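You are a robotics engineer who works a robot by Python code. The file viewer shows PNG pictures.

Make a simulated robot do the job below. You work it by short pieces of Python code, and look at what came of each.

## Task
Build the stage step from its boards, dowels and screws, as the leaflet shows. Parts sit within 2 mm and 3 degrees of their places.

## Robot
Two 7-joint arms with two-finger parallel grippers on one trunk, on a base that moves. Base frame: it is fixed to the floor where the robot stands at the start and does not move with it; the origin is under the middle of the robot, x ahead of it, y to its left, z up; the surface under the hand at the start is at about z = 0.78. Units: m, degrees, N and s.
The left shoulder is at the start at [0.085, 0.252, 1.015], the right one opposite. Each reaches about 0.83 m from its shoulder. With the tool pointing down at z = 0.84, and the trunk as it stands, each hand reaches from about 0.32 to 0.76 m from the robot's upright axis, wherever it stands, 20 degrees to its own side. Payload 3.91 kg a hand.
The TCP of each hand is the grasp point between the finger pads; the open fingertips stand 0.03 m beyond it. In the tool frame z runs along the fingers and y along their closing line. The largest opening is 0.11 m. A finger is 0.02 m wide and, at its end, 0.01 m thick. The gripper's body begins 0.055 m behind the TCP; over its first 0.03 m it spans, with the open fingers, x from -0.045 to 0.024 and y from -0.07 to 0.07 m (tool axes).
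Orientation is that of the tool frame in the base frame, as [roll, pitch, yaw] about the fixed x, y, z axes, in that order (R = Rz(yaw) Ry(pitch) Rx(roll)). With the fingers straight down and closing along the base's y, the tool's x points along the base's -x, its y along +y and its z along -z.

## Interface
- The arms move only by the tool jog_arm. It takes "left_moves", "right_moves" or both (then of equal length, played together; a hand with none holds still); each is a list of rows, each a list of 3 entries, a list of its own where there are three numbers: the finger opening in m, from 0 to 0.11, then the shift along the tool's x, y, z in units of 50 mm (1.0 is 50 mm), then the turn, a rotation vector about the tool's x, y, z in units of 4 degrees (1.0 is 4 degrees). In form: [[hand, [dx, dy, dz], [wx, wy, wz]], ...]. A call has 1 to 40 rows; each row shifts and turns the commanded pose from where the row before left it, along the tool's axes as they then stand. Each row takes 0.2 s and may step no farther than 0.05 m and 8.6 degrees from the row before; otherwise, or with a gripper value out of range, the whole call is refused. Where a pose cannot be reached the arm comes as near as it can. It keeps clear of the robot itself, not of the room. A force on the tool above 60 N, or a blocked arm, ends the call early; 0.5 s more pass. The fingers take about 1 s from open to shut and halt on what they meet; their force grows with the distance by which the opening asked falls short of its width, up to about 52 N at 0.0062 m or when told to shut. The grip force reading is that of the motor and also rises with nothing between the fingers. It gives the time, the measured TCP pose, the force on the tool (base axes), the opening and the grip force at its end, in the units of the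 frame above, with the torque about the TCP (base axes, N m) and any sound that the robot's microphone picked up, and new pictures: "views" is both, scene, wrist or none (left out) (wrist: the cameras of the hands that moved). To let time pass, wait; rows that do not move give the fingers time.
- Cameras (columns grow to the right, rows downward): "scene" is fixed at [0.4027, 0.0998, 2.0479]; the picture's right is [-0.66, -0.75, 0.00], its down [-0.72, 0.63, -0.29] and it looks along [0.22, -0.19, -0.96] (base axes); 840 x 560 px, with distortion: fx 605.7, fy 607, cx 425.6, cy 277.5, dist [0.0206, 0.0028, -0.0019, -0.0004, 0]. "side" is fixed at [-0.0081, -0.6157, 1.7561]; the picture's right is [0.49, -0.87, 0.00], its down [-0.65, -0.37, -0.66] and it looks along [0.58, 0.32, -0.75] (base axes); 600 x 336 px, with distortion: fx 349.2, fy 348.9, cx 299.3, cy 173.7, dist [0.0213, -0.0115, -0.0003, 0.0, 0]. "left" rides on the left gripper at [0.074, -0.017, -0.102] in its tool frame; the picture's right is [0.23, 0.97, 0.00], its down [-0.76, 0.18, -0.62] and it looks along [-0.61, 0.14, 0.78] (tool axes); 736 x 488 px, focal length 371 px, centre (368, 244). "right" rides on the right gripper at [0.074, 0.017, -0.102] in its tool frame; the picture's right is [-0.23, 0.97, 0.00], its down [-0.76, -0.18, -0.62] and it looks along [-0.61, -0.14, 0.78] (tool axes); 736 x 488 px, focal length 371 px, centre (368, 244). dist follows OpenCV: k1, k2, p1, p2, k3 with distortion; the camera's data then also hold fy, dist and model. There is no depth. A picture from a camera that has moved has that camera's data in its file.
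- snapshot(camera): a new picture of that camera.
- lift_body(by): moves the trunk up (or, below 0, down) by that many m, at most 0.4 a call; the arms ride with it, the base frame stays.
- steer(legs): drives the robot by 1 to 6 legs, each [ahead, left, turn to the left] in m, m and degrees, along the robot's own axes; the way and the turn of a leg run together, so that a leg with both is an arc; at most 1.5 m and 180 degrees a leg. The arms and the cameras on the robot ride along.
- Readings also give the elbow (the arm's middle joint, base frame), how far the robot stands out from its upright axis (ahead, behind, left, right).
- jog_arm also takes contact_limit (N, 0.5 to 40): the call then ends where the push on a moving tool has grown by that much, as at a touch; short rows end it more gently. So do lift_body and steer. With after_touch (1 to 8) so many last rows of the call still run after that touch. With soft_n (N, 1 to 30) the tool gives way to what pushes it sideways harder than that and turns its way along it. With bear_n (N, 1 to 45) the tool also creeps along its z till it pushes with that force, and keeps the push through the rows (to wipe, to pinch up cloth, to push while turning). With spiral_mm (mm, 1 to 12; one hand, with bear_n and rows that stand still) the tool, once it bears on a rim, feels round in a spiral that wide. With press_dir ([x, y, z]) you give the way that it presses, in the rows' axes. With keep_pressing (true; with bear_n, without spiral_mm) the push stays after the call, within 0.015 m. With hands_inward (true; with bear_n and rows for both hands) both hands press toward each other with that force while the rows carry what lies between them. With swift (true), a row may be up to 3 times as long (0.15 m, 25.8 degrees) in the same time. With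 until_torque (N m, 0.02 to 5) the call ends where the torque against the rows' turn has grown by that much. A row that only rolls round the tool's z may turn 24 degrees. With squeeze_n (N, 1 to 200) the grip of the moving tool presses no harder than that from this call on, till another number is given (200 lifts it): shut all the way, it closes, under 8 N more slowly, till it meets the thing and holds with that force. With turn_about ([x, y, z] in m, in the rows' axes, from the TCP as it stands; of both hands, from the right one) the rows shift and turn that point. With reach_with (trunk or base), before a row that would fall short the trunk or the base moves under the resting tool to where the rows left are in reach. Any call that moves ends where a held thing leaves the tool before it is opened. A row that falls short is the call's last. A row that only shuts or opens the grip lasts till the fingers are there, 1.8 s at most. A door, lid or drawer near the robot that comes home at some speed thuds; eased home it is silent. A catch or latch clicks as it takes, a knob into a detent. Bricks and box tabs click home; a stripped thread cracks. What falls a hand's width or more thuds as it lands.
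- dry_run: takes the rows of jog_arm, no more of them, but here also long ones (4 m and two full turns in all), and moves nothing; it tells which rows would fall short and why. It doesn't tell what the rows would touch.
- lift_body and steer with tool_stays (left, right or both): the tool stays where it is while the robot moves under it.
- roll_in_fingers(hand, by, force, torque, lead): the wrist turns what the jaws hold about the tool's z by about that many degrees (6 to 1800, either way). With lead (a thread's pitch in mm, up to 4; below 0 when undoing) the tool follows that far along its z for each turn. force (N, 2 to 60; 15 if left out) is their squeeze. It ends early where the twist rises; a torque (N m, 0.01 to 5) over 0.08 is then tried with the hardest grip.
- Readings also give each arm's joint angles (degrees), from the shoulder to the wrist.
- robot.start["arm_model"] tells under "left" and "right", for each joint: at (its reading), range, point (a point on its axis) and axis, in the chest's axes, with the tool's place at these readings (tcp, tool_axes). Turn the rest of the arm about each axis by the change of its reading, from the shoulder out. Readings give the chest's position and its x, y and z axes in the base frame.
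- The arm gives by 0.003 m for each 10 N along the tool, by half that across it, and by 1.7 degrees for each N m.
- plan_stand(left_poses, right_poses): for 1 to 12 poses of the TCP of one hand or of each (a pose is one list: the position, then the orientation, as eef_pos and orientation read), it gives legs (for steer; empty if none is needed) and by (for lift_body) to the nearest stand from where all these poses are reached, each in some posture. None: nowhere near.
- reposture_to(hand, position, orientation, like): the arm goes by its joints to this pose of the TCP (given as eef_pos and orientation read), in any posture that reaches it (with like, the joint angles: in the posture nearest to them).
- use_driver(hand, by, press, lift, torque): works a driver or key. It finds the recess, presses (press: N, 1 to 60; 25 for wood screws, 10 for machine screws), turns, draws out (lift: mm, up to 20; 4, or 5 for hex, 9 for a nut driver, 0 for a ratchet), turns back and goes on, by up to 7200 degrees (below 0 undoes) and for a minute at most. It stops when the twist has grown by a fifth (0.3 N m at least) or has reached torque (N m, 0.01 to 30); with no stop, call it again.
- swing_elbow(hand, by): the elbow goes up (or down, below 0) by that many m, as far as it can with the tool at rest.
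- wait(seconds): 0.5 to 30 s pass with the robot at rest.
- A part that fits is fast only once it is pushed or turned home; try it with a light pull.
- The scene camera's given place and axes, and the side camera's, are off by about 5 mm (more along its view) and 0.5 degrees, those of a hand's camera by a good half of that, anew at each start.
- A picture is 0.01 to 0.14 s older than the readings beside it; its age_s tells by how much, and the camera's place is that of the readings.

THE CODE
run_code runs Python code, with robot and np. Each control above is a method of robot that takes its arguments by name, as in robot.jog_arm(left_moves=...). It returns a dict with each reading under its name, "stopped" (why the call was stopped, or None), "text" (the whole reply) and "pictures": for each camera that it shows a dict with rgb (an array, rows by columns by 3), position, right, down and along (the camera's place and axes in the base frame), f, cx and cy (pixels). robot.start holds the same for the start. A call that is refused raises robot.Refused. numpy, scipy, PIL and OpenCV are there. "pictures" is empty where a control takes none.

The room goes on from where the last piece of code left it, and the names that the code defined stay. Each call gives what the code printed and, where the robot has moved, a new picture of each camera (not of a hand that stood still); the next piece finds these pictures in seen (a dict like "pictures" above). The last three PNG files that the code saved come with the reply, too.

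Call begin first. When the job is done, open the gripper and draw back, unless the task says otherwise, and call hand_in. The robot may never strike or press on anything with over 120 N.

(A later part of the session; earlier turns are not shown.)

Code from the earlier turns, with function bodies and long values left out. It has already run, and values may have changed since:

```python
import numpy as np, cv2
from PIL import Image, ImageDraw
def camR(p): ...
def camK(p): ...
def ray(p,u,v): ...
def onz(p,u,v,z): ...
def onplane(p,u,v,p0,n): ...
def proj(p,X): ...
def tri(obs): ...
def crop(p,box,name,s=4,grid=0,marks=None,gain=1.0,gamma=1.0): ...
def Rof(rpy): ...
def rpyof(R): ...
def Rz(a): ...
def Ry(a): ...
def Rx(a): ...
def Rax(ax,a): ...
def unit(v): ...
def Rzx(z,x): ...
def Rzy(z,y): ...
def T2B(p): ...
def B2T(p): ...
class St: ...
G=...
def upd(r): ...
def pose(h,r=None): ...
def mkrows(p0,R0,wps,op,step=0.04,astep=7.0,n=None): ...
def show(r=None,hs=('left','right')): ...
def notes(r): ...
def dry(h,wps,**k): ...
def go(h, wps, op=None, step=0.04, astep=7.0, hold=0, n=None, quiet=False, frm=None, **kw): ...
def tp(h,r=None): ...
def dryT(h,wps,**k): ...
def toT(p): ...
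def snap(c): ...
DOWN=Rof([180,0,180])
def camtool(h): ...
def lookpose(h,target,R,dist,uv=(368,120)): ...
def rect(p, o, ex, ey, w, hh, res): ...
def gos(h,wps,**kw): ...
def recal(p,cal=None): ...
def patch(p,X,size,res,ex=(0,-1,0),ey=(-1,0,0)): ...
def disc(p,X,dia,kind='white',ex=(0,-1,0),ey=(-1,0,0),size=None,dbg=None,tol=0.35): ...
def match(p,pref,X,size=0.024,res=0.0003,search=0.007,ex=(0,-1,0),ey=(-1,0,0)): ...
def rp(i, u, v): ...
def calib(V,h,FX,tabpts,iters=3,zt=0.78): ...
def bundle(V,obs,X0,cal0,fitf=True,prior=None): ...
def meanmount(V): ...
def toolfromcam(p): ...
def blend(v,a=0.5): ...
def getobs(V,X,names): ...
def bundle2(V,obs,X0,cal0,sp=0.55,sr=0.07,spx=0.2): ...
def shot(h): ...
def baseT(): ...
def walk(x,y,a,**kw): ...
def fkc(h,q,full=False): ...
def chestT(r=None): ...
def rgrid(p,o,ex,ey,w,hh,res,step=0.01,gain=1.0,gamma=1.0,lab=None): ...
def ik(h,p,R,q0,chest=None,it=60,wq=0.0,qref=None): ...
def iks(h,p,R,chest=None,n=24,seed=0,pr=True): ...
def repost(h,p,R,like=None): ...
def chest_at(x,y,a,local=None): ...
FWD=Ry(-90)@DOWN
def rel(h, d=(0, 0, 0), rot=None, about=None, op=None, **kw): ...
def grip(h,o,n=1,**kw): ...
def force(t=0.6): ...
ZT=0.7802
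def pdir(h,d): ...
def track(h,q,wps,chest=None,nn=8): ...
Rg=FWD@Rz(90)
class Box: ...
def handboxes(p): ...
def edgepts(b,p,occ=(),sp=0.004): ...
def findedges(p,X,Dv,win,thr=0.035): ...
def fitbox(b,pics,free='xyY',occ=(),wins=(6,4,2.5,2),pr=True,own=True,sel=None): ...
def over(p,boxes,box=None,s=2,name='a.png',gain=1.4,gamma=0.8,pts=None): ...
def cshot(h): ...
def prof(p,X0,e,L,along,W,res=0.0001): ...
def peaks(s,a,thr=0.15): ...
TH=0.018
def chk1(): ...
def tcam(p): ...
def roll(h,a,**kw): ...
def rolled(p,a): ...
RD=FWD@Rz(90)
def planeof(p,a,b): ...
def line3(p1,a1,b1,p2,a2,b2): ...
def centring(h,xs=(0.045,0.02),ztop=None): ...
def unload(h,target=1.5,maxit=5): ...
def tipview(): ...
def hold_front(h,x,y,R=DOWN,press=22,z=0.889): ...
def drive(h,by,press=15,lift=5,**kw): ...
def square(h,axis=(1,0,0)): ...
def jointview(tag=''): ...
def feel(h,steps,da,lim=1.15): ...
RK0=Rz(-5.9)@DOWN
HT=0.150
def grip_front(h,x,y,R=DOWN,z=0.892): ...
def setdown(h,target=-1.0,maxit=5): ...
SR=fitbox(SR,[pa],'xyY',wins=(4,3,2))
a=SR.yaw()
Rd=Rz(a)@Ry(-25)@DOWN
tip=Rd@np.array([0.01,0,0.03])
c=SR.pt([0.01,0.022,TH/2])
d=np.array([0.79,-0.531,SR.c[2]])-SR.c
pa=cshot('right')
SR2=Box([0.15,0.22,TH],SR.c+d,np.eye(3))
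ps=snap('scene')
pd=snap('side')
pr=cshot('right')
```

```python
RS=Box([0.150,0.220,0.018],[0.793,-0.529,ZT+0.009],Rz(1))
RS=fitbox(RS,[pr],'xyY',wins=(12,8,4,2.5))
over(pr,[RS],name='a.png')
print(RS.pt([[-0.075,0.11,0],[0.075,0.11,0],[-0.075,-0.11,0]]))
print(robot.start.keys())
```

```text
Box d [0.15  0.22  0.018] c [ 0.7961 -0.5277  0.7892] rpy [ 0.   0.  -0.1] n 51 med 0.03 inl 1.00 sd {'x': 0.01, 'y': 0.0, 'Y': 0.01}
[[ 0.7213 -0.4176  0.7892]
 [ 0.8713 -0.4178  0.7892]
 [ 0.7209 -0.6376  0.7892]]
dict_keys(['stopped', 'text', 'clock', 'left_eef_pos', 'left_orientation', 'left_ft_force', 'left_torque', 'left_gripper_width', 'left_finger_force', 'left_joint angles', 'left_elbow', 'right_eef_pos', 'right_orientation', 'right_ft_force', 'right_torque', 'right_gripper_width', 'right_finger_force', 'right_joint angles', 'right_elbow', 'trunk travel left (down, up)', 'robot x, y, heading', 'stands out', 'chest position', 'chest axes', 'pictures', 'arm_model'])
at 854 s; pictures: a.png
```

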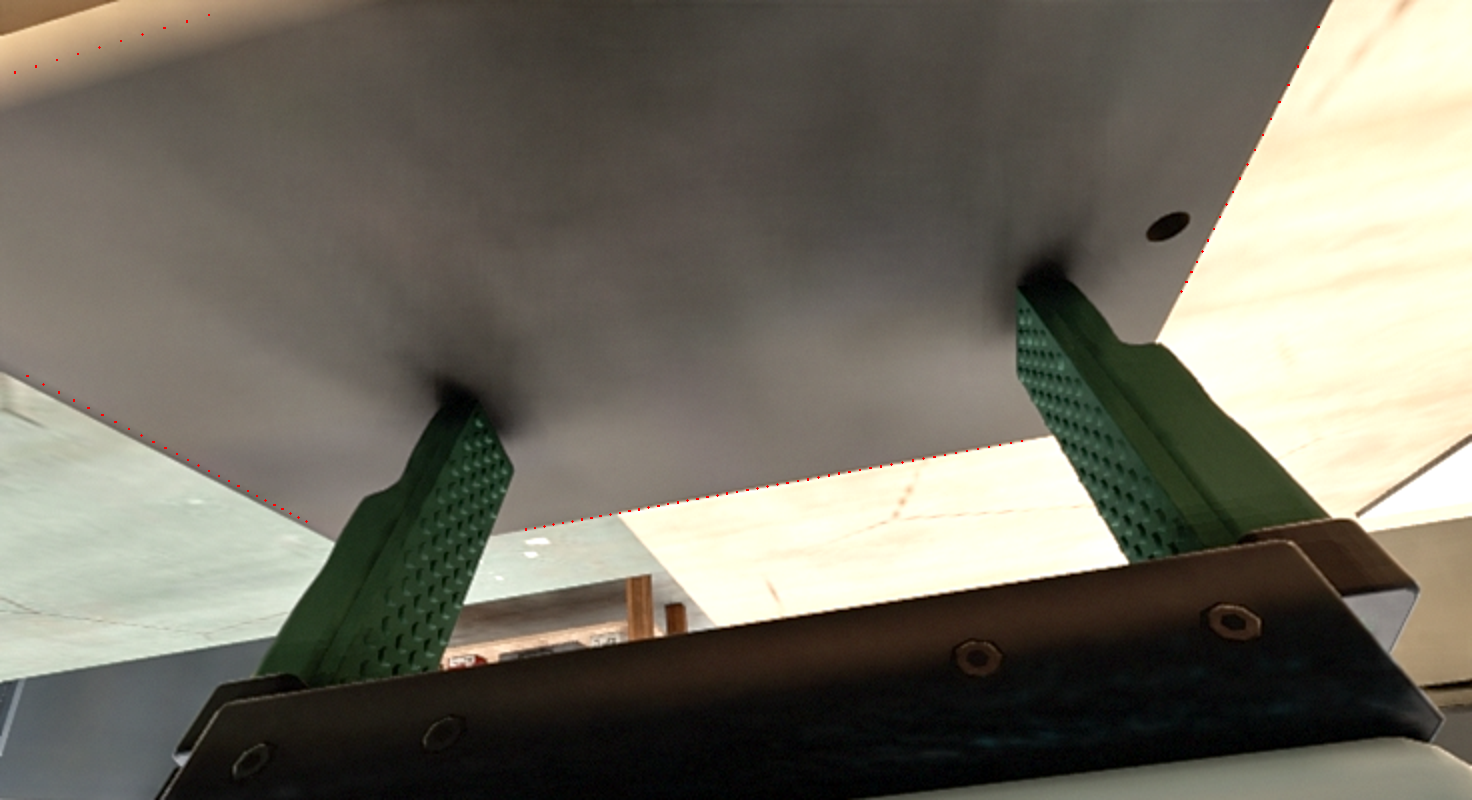

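```python
p0,R0=tp('right')
print(dryT('right',[(p0+[-0.135,-0.002,0],R0)]))
r=rel('right',(-0.07,-0.002,0),step=0.01,bear_n=12,press_dir=pdir('right',(0,0,-1)),keep_pressing=True)
pr=cshot('right'); RS.c+=tp('right')[0]*[1,1,0]-p0*[1,1,0]
RS=fitbox(RS,[pr],'xyY',wins=(12,8,4,2.5))
over(pr,[RS],name='a.png')
```

```text
every row is in reach
right T [ 0.7271 -0.5127  0.8297] z [ 0.442 -0.002 -0.897] y [ 0.001  1.    -0.002] F_T [ 4.8 -0.2 11.7] M_T [-0.21 -0.19  0.11] w 0.1097 gf 0.1 q [125.6, 57.1, -94.7, 103.9, 69.5, -68.8, 51.4]
  t 856.4 stopped None base [0.0367, -0.2325, -20.8] trunk [-0.28, 0.234] ['right_still pressing with: 12', "right joints allow a turn about the tool's z of: [120.0, -230.0]"]
Box d [0.15  0.22  0.018] c [ 0.7274 -0.5319  0.7892] rpy [ 0.    0.   -0.37] n 53 med 0.05 inl 0.91 sd {'x': 0.02, 'y': 0.01, 'Y': 0.02}
at 856 s; pictures: scene, right, side, a.png
```

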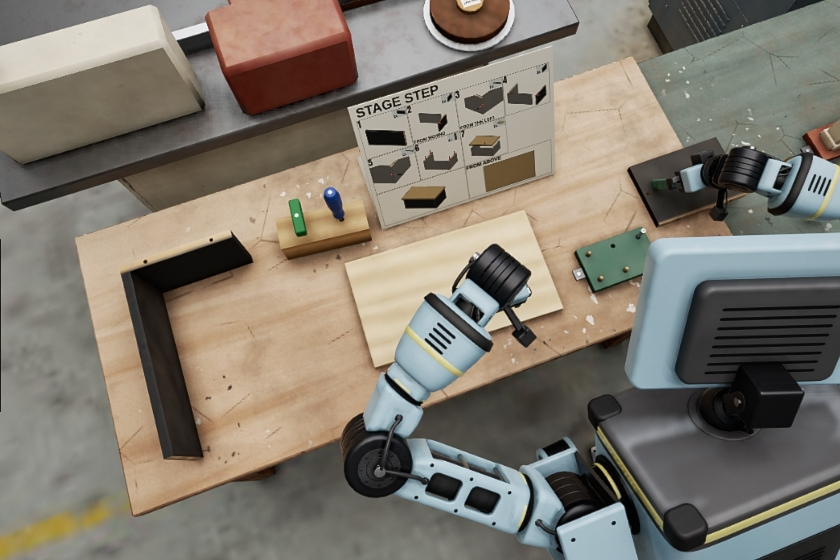

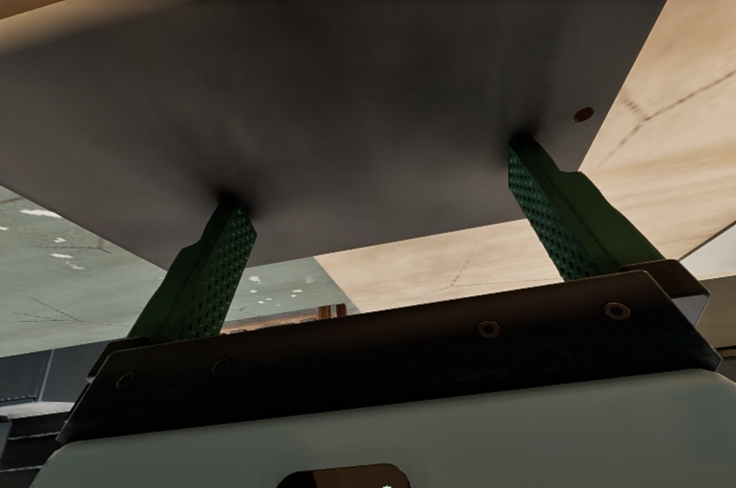

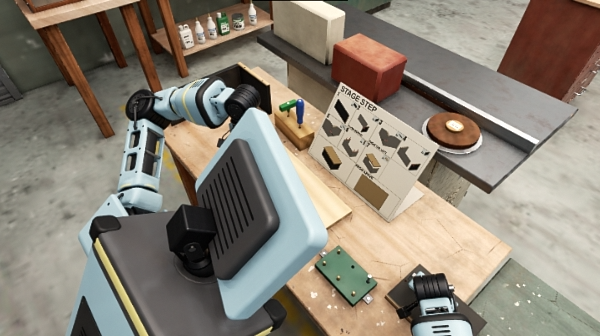

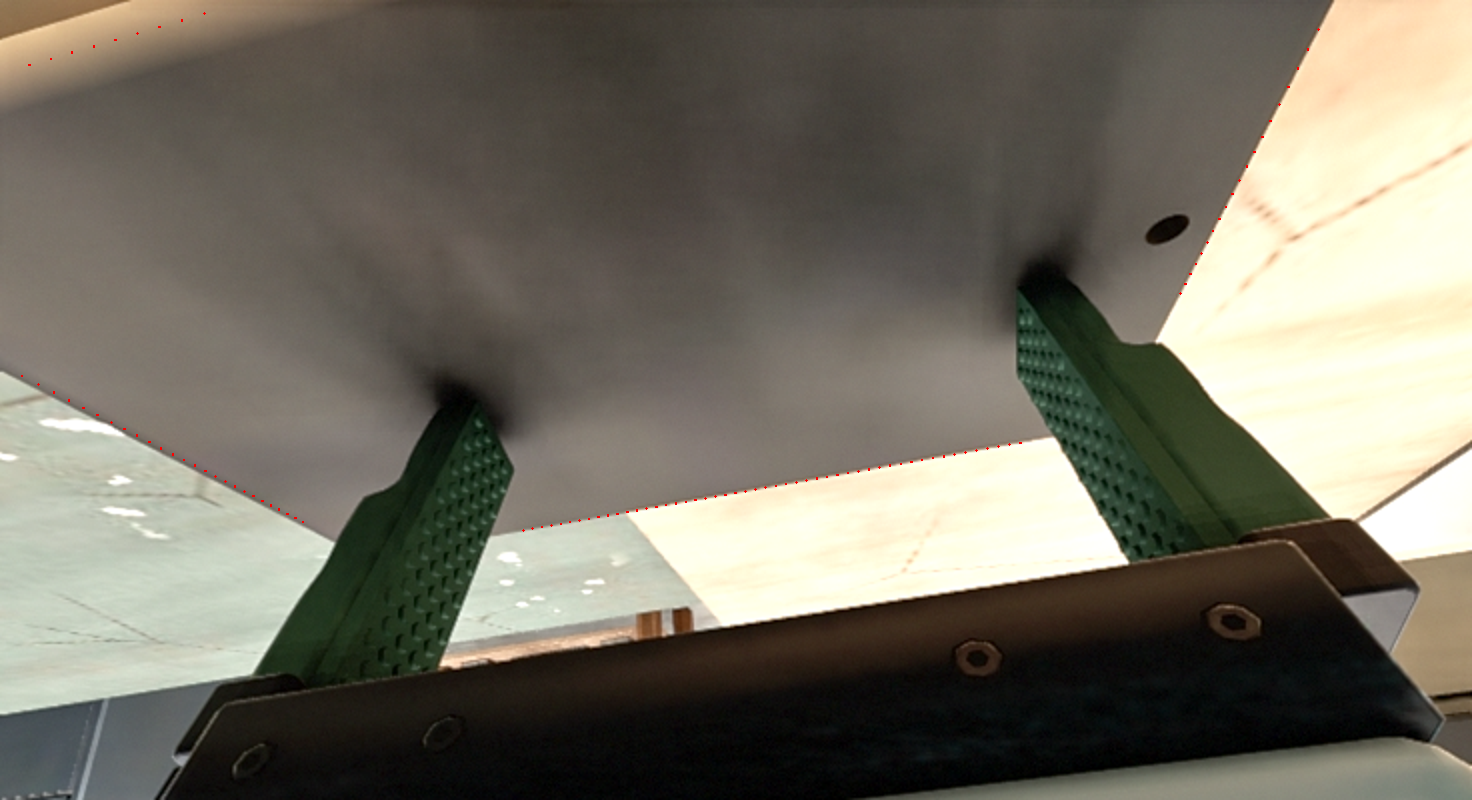

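```python
p0,R0=tp('right')
print(dryT('right',[(p0+[-0.25,0,0],R0)]))
r=rel('right',(-0.17,0.001,0),step=0.012,bear_n=12,press_dir=pdir('right',(0,0,-1)),keep_pressing=True)
pr=cshot('right'); RS.c+=tp('right')[0]*[1,1,0]-p0*[1,1,0]
RS=fitbox(RS,[pr],'xyY',wins=(12,8,4,2.5))
over(pr,[RS],name='a.png')
```

```text
right hand would fall short: row 2 (row 2: joint 4 at its end (1 is at the shoulder); short by 0.059 m and 0.0 degrees; the last pose is in reach with the trunk moved by 0.15 m; with reach_with the robot looks for a place from which the rows are in reach)
right T [ 0.556  -0.5096  0.8294] z [ 0.438  0.001 -0.899] y [0.001 1.    0.002] F_T [ 2.4 -0.1 11.8] M_T [-0.22 -0.16  0.08] w 0.1097 gf 0.2 q [121.9, 77.5, -91.8, 140.5, 62.5, -76.4, 66.6]
  t 859.8 stopped None base [0.0367, -0.2325, -20.8] trunk [-0.28, 0.234] ['right_still pressing with: 12', "right joints allow a turn about the tool's z of: [100.0, -240.0]"]
Box d [0.15  0.22  0.018] c [ 0.5545 -0.5302  0.7892] rpy [ 0.    0.   -0.53] n 70 med 0.05 inl 1.00 sd {'x': 0.02, 'y': 0.01, 'Y': 0.02}
at 860 s; pictures: scene, right, side, a.png
```

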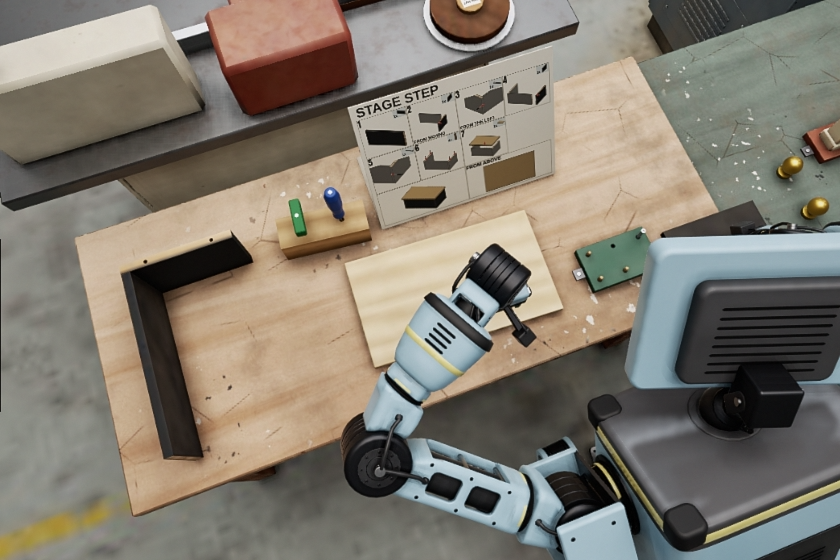

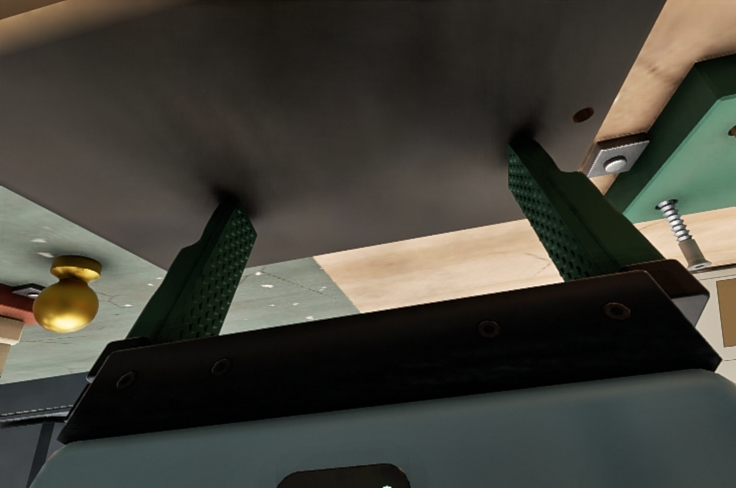

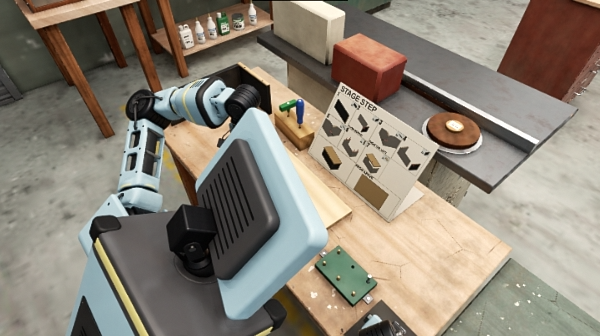

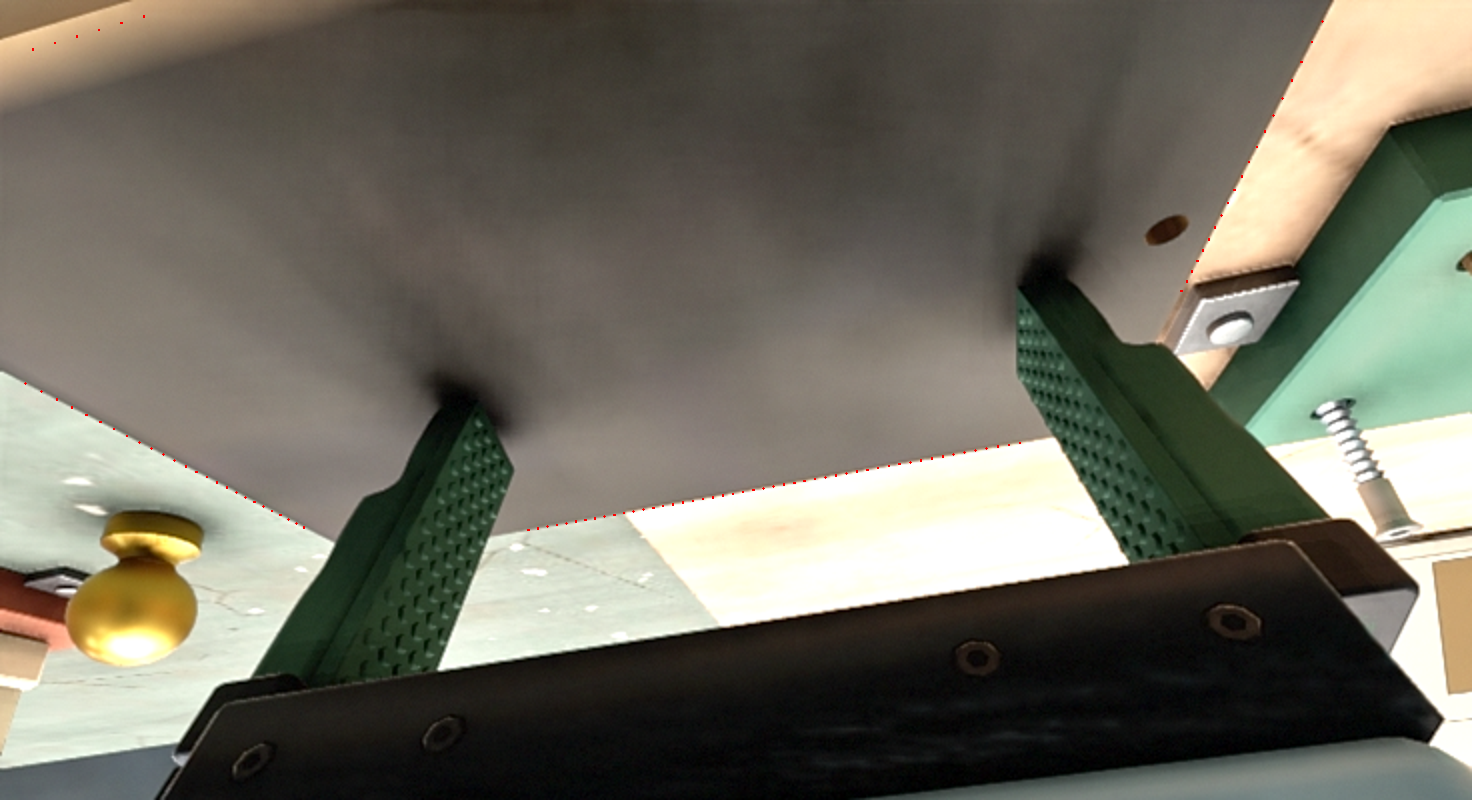

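```python
r=rel('right',(0.0,0,0.03),step=0.01)
r=gos('right',[(np.array([0.60,-0.50,0.98]),DOWN)])
print(G.last['stands out'])
walk(-0.02,-0.25,0)
pr=cshot('right'); 
RS=fitbox(RS,[pr],'xyY',wins=(12,8,4,2.5))
over(pr,[RS],name='a.png')
show()
```

```text
right T [ 0.5554 -0.5101  0.8539] z [ 0.426  0.003 -0.905] y [0.    1.    0.003] F_T [0.1 1.4 0.7] M_T [ 0.01 -0.01  0.  ] w 0.1098 gf 0.1 q [124.6, 77.4, -88.5, 140.5, 68.3, -79.6, 65.2]
  t 860.9 stopped None base [0.0367, -0.2325, -20.8] trunk [-0.28, 0.234] ["right joints allow a turn about the tool's z of: [100.0, -240.0]"]
right T [ 0.6011 -0.4988  0.9818] z [-0.     0.003 -1.   ] y [-0.     1.     0.003] F_T [ 0.7 -0.3  0.7] M_T [-0.01 -0.   -0.04] w 0.1098 gf 0.0 q [138.7, 57.6, -81.3, 108.2, 104.2, -106.7, 53.4]
  t 862.8 stopped None base [0.0367, -0.2325, -20.8] trunk [-0.28, 0.234] ["right joints allow a turn about the tool's z of: [120.0, -220.0]"]
[0.529, 0.318, 0.569, 0.588]
base [-0.0173 -0.2471  0.    ] None []
Box d [0.15  0.22  0.018] c [ 0.5524 -0.5299  0.7892] rpy [ 0.    0.   -0.49] n 160 med 0.13 inl 0.94 sd {'x': 0.02, 'y': 0.03, 'Y': 0.01}
left T [0.4171 0.0119 1.0401] z [ 0.003  0.002 -1.   ] y [0.002 1.    0.002] F_T [0.7 0.5 0.1] M_T [ 0.04  0.01 -0.02] w 0.1099 gf 0.1 q [156.6, 53.8, -91.5, 112.5, 117.2, -104.9, 61.8]
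right T [ 0.4639 -0.5436  0.9817] z [-0.     0.003 -1.   ] y [-0.     1.     0.003] F_T [-0.  -0.2  0.3] M_T [0.   0.   0.01] w 0.1098 gf 0.0 q [138.7, 57.6, -81.3, 108.2, 104.2, -106.7, 53.4]
  t 864.7 stopped None base [-0.1047, -0.2245, -21.0] trunk [-0.282, 0.233] []
at 865 s; pictures: scene, right, left, side, a.png
```

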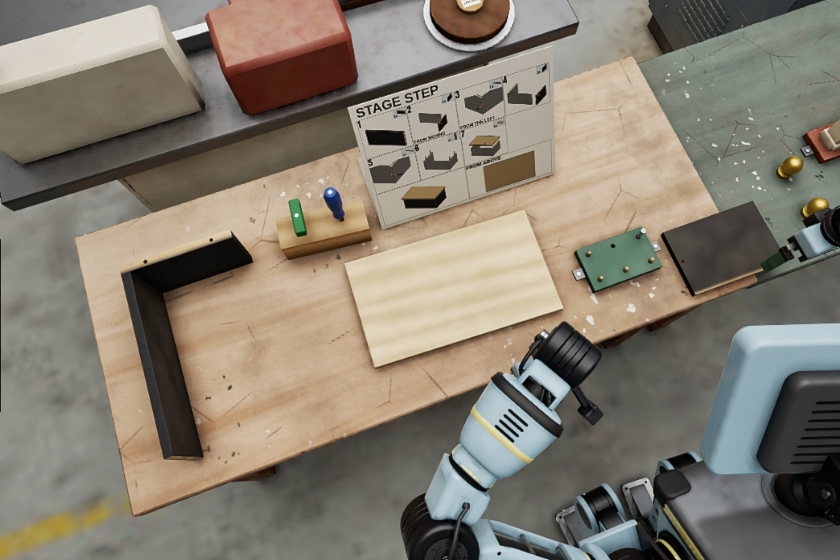

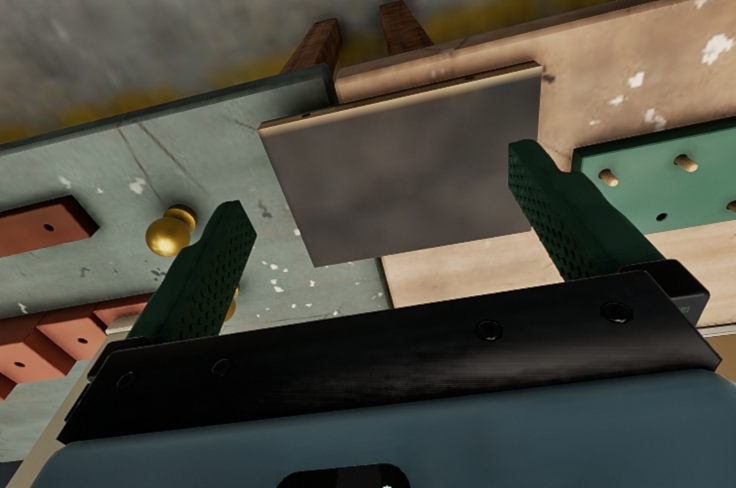

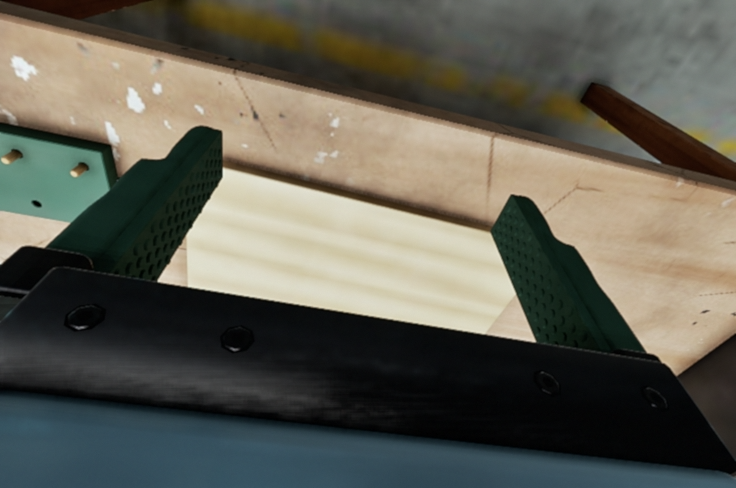

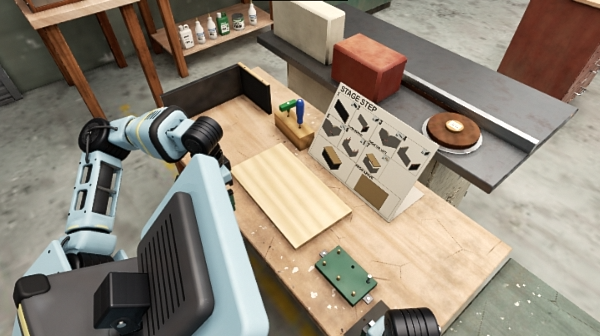

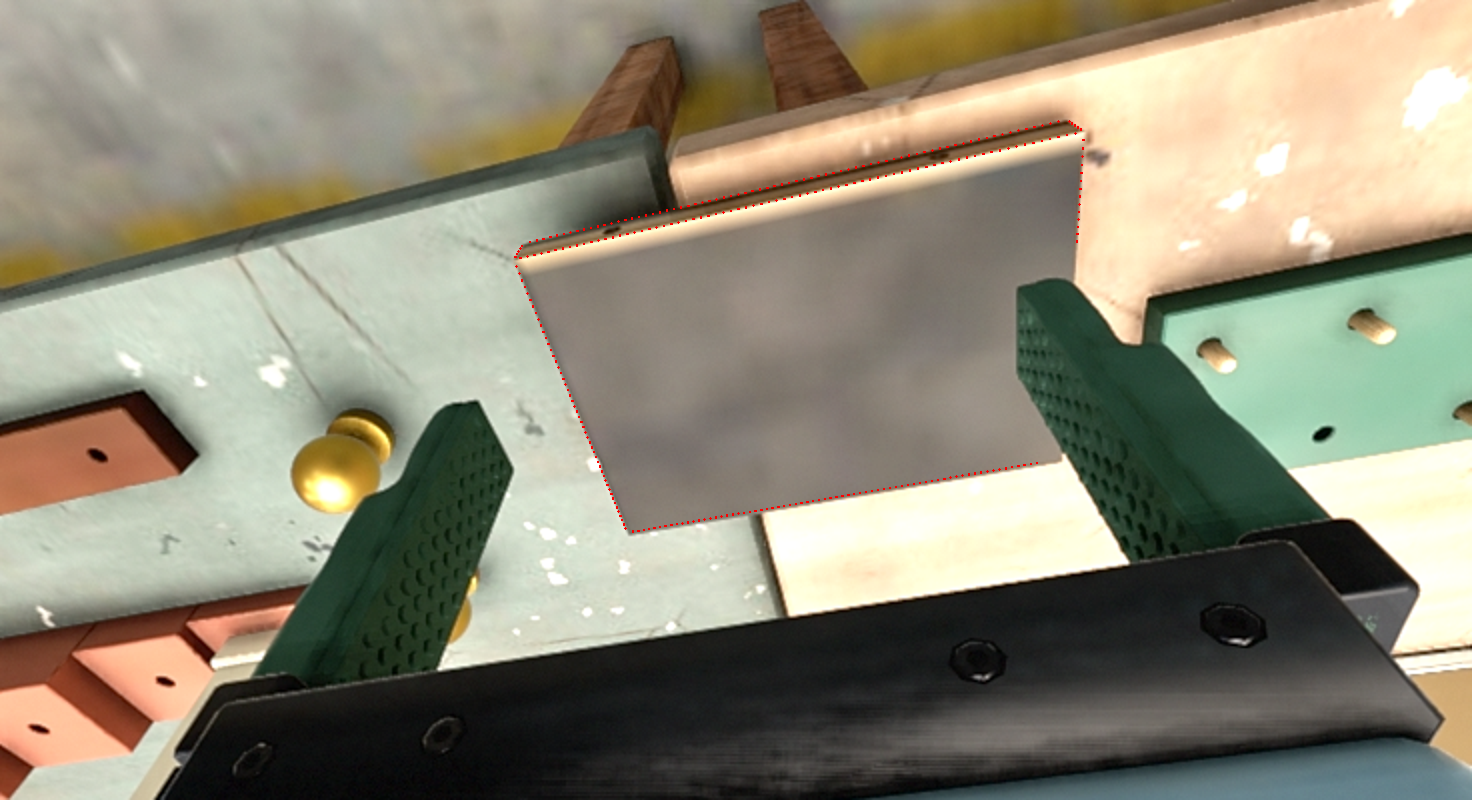

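```python
p=pr
rgrid(p,(0.65,-0.38,ZT),(0,-1,0),(-1,0,0),0.30,0.25,0.0003,step=0.01,gain=1.2).save('a.png')
for yy in(-0.55,-0.50,-0.45,-0.40):
    s,a=prof(p,np.array([0.46,yy,ZT]),(1,0,0),0.03,(0,1,0),0.02); print(yy,peaks(s,a))
print(onz(p,383,260,ZT),onz(p,393,305,ZT),onz(p,338,82,ZT),onz(p,325,72,ZT-0.041),onz(p,150,115,ZT-0.041))
```

```text
Traceback (most recent call last):
  File "code100", line 2, in <module>
    rgrid(p,(0.65,-0.38,ZT),(0,-1,0),(-1,0,0),0.30,0.25,0.0003,step=0.01,gain=1.2).save('a.png')
    ^^^^^^^^^^^^^^^^^^^^^^^^^^^^^^^^^^^^^^^^^^^^^^^^^^^^^^^^^^^^^^^^^^^^^^^^^^^^^^^^^^^
AttributeError: 'numpy.ndarray' object has no attribute 'save'. Did you mean: 'ravel'?
at 865 s; pictures: none, as the robot has not moved
```

```python
def sv(a,name):
    (Image.fromarray(a) if isinstance(a,np.ndarray) else a).save(name)
sv(rgrid(p,(0.65,-0.38,ZT),(0,-1,0),(-1,0,0),0.30,0.25,0.0003,step=0.01,gain=1.2),'a.png')
for yy in(-0.55,-0.50,-0.45,-0.40):
    try:
        s,a=prof(p,np.array([0.46,yy,ZT]),(1,0,0),0.03,(0,1,0),0.02); print(yy,s[0],s[-1],peaks(s,a))
    except Exception as e: print(e)
print(onz(p,383,260,ZT),onz(p,393,305,ZT),onz(p,338,82,ZT),onz(p,325,72,ZT-0.041),onz(p,150,115,ZT-0.041))
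```

```text
-0.55 -0.015 0.014900000000000004 [(-0.01, 0.45), (-0.0086, 5.06), (-0.0073, 0.3), (-0.0064, 0.33), (-0.0054, 0.42), (-0.0032, 1.13), (-0.0018, 7.47), (0.0008, 1.88), (0.003, 2.92), (0.0043, 0.64), (0.0099, 1.99), (0.0124, 2.0), (0.0137, 2.14)]
-0.5 -0.015 0.014900000000000004 [(-0.0147, 0.45), (-0.0139, 0.26), (-0.0124, 0.84), (-0.0107, 0.67), (-0.0098, 0.47), (-0.0086, 6.01), (-0.0075, 0.25), (-0.0068, 0.36), (-0.0057, 0.98), (-0.0033, 0.94), (-0.0018, 9.43), (0.0001, 1.52), (0.0015, 1.35), (0.0031, 3.3), (0.0044, 1.13), (0.0067, 1.28), (0.0121, 1.97), (0.0143, 2.61)]
-0.45 -0.015 0.014900000000000004 [(-0.0146, 0.24), (-0.0139, 0.25), (-0.0127, 0.36), (-0.0085, 2.62), (-0.005, 0.73), (-0.0031, 1.05), (-0.0017, 11.21), (0.0003, 1.66), (0.0012, 1.67), (0.0032, 3.71), (0.0044, 1.2), (0.0062, 1.33), (0.0074, 1.29), (0.0087, 1.41), (0.0106, 1.85), (0.0131, 1.79), (0.0145, 2.14)]
-0.4 -0.015 0.014900000000000004 [(-0.0147, 1.47), (-0.0136, 0.35), (-0.0125, 0.31), (-0.0096, 0.47), (-0.0083, 3.87), (-0.0064, 1.21), (-0.003, 0.82), (-0.0017, 11.04), (0.0006, 1.6), (0.0032, 6.41), (0.0045, 0.41), (0.0092, 0.15), (0.0095, 0.15), (0.011, 0.28), (0.0122, 0.29)]
[ 0.6504 -0.5704  0.7802] [ 0.7243 -0.5729  0.7802] [ 0.4608 -0.5682  0.7802] [ 0.4602 -0.5823  0.7392] [ 0.4595 -0.7535  0.7392]
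at 865 s; pictures: a.png
```

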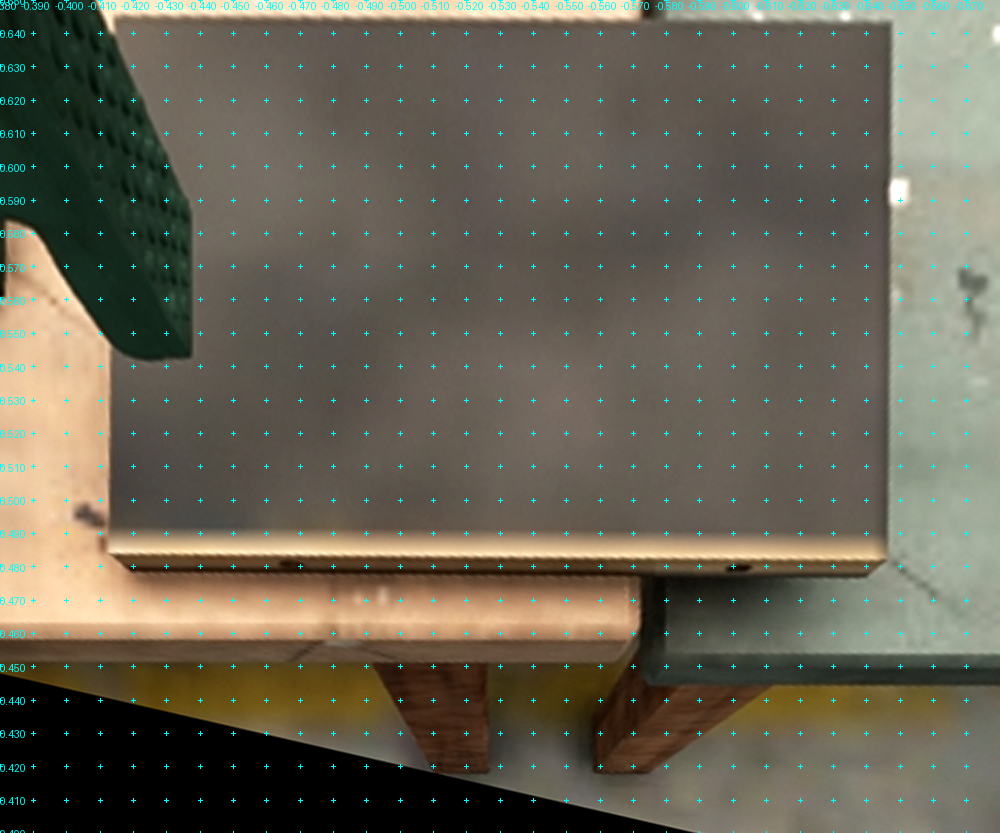

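```python
yc=-0.530
gos('right',[(np.array([0.652,yc,0.88]),DOWN)],op=0.10)
r=gos('right',[(np.array([0.652,yc,0.8150]),DOWN)],step=0.015,contact_limit=4)
pr=cshot('right'); over(pr,[RS],name='a.png')
```

```text
right T [ 0.6526 -0.5296  0.8791] z [-0.002  0.003 -1.   ] y [0.    1.    0.003] F_T [-0.5 -0.4  0.6] M_T [-0.01 -0.    0.  ] w 0.0997 gf 0.0 q [129.9, 31.8, -88.3, 59.3, 91.6, -95.7, 27.8]
  t 866.3 stopped None base [-0.105, -0.2245, -21.0] trunk [-0.275, 0.239] ["right joints allow a turn about the tool's z of: [140.0, -200.0]"]
right T [ 0.6513 -0.5313  0.8161] z [-0.     0.002 -1.   ] y [0.    1.    0.002] F_T [ 0.5  0.6 -0.6] M_T [ 0.04 -0.05  0.01] w 0.0997 gf 0.1 q [123.8, 32.9, -88.4, 61.4, 88.6, -90.2, 28.6]
  t 869.3 stopped None base [-0.105, -0.2245, -21.0] trunk [-0.275, 0.239] ["right joints allow a turn about the tool's z of: [140.0, -200.0]"]
at 869 s; pictures: scene, right, side, a.png
```

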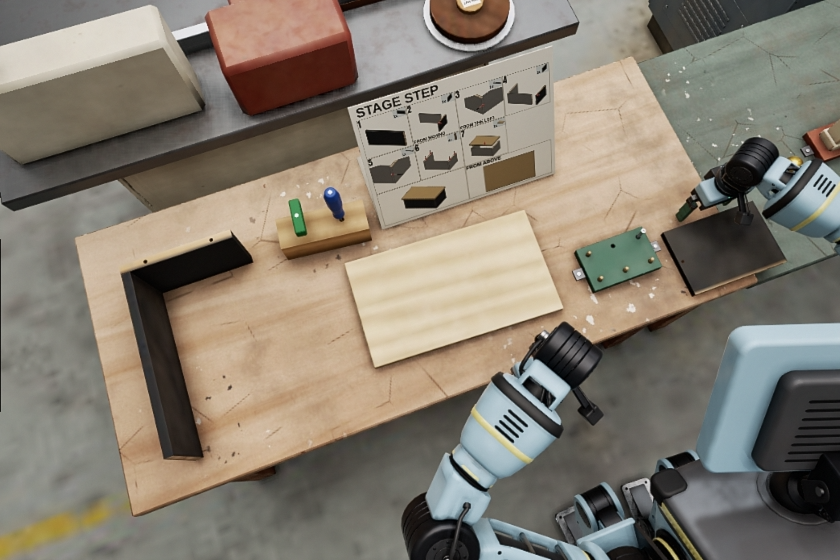

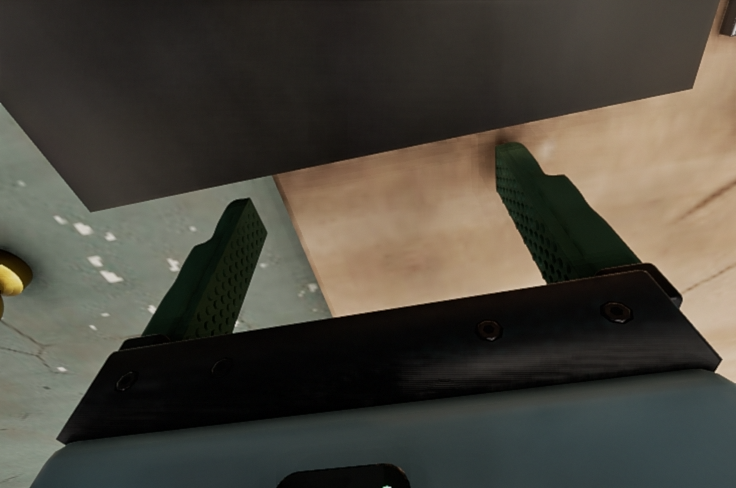

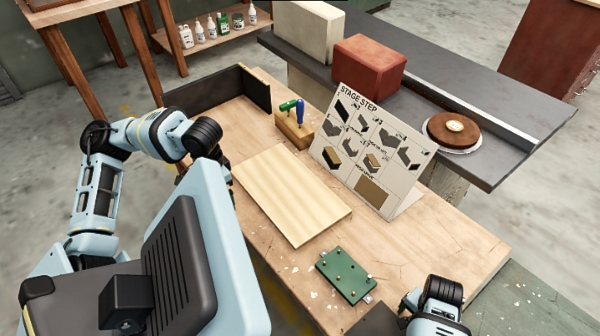

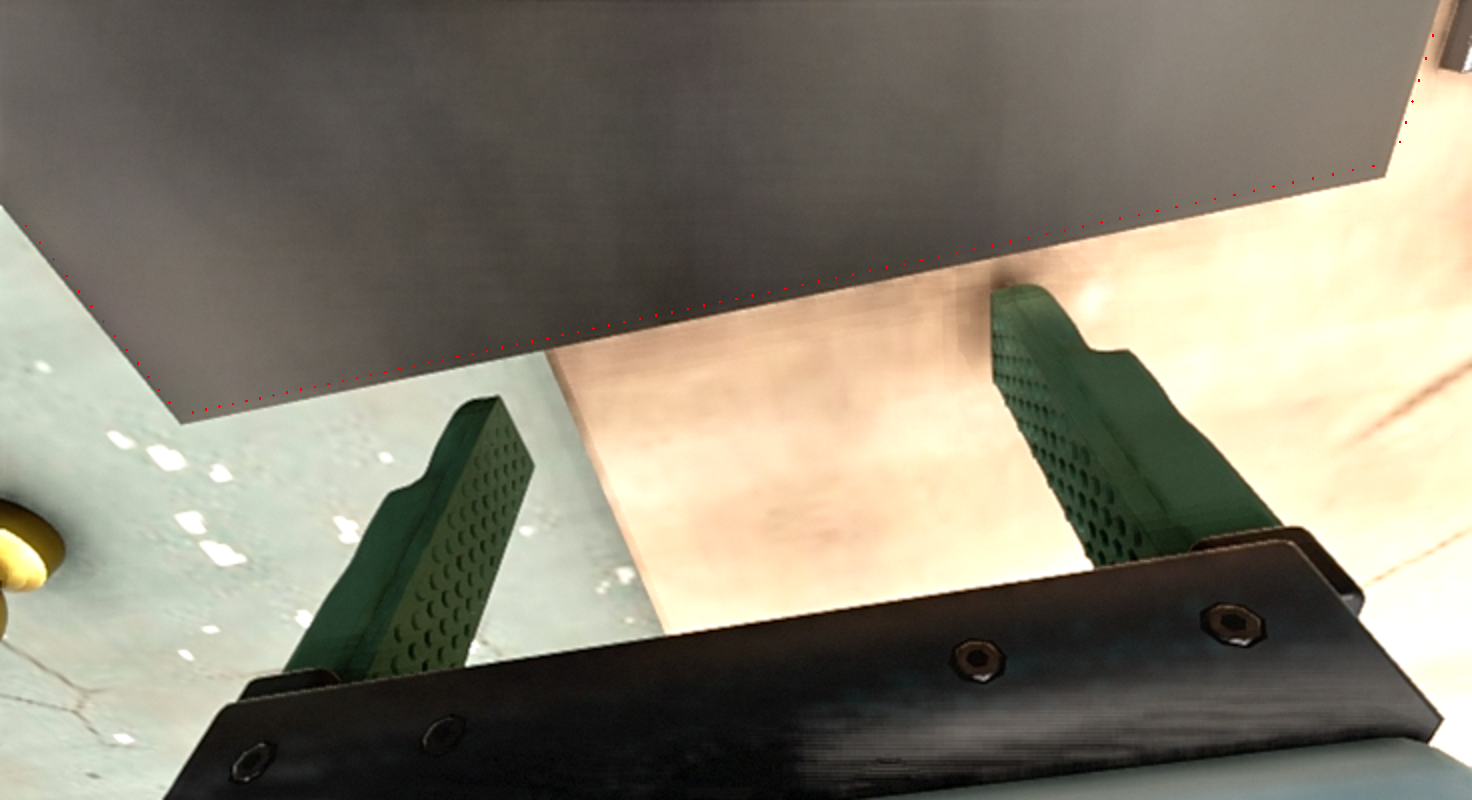

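```python
r=gos('right',[(np.array([0.567,yc,0.8150]),DOWN)],step=0.006,contact_limit=10)
r=gos('right',[(np.array([0.573,yc,0.8150]),DOWN),(np.array([0.573,yc,0.88]),DOWN),(np.array([0.44,-0.52,0.96]),DOWN)],step=0.03)
pr=cshot('right'); RS.c[0]=0.482
RS=fitbox(RS,[pr],'xyY',wins=(12,8,4,2.5))
over(pr,[RS],name='a.png')
print('near edge',RS.pt([[-0.075,0.11,0],[-0.075,0,0],[-0.075,-0.11,0]]))
```

```text
right T [ 0.5662 -0.5295  0.8146] z [ 0.004 -0.007 -1.   ] y [-0.002  1.    -0.007] F_T [1.  0.1 0.5] M_T [-0.02  0.02  0.01] w 0.0997 gf 0.1 q [122.0, 46.3, -87.9, 89.2, 87.7, -90.1, 43.1]
  t 872.9 stopped None base [-0.105, -0.2245, -21.0] trunk [-0.275, 0.239] ["right joints allow a turn about the tool's z of: [130.0, -210.0]"]
right T [ 0.44   -0.5219  0.96  ] z [-0.002  0.    -1.   ] y [-0.  1.  0.] F_T [ 0.7  0.3 -0.9] M_T [-0.03 -0.01  0.03] w 0.0997 gf 0.0 q [135.9, 57.7, -80.1, 115.2, 104.2, -104.8, 60.1]
  t 875.5 stopped None base [-0.105, -0.2245, -21.0] trunk [-0.275, 0.239] ["right joints allow a turn about the tool's z of: [110.0, -230.0]"]
Box d [0.15  0.22  0.018] c [ 0.483  -0.5309  0.7892] rpy [0.   0.   0.12] n 134 med 0.32 inl 0.96 sd {'x': 0.05, 'y': 0.14, 'Y': 0.05}
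near edge [[ 0.4078 -0.421   0.7892]
 [ 0.408  -0.531   0.7892]
 [ 0.4082 -0.641   0.7892]]
at 876 s; pictures: scene, right, side, a.png
```

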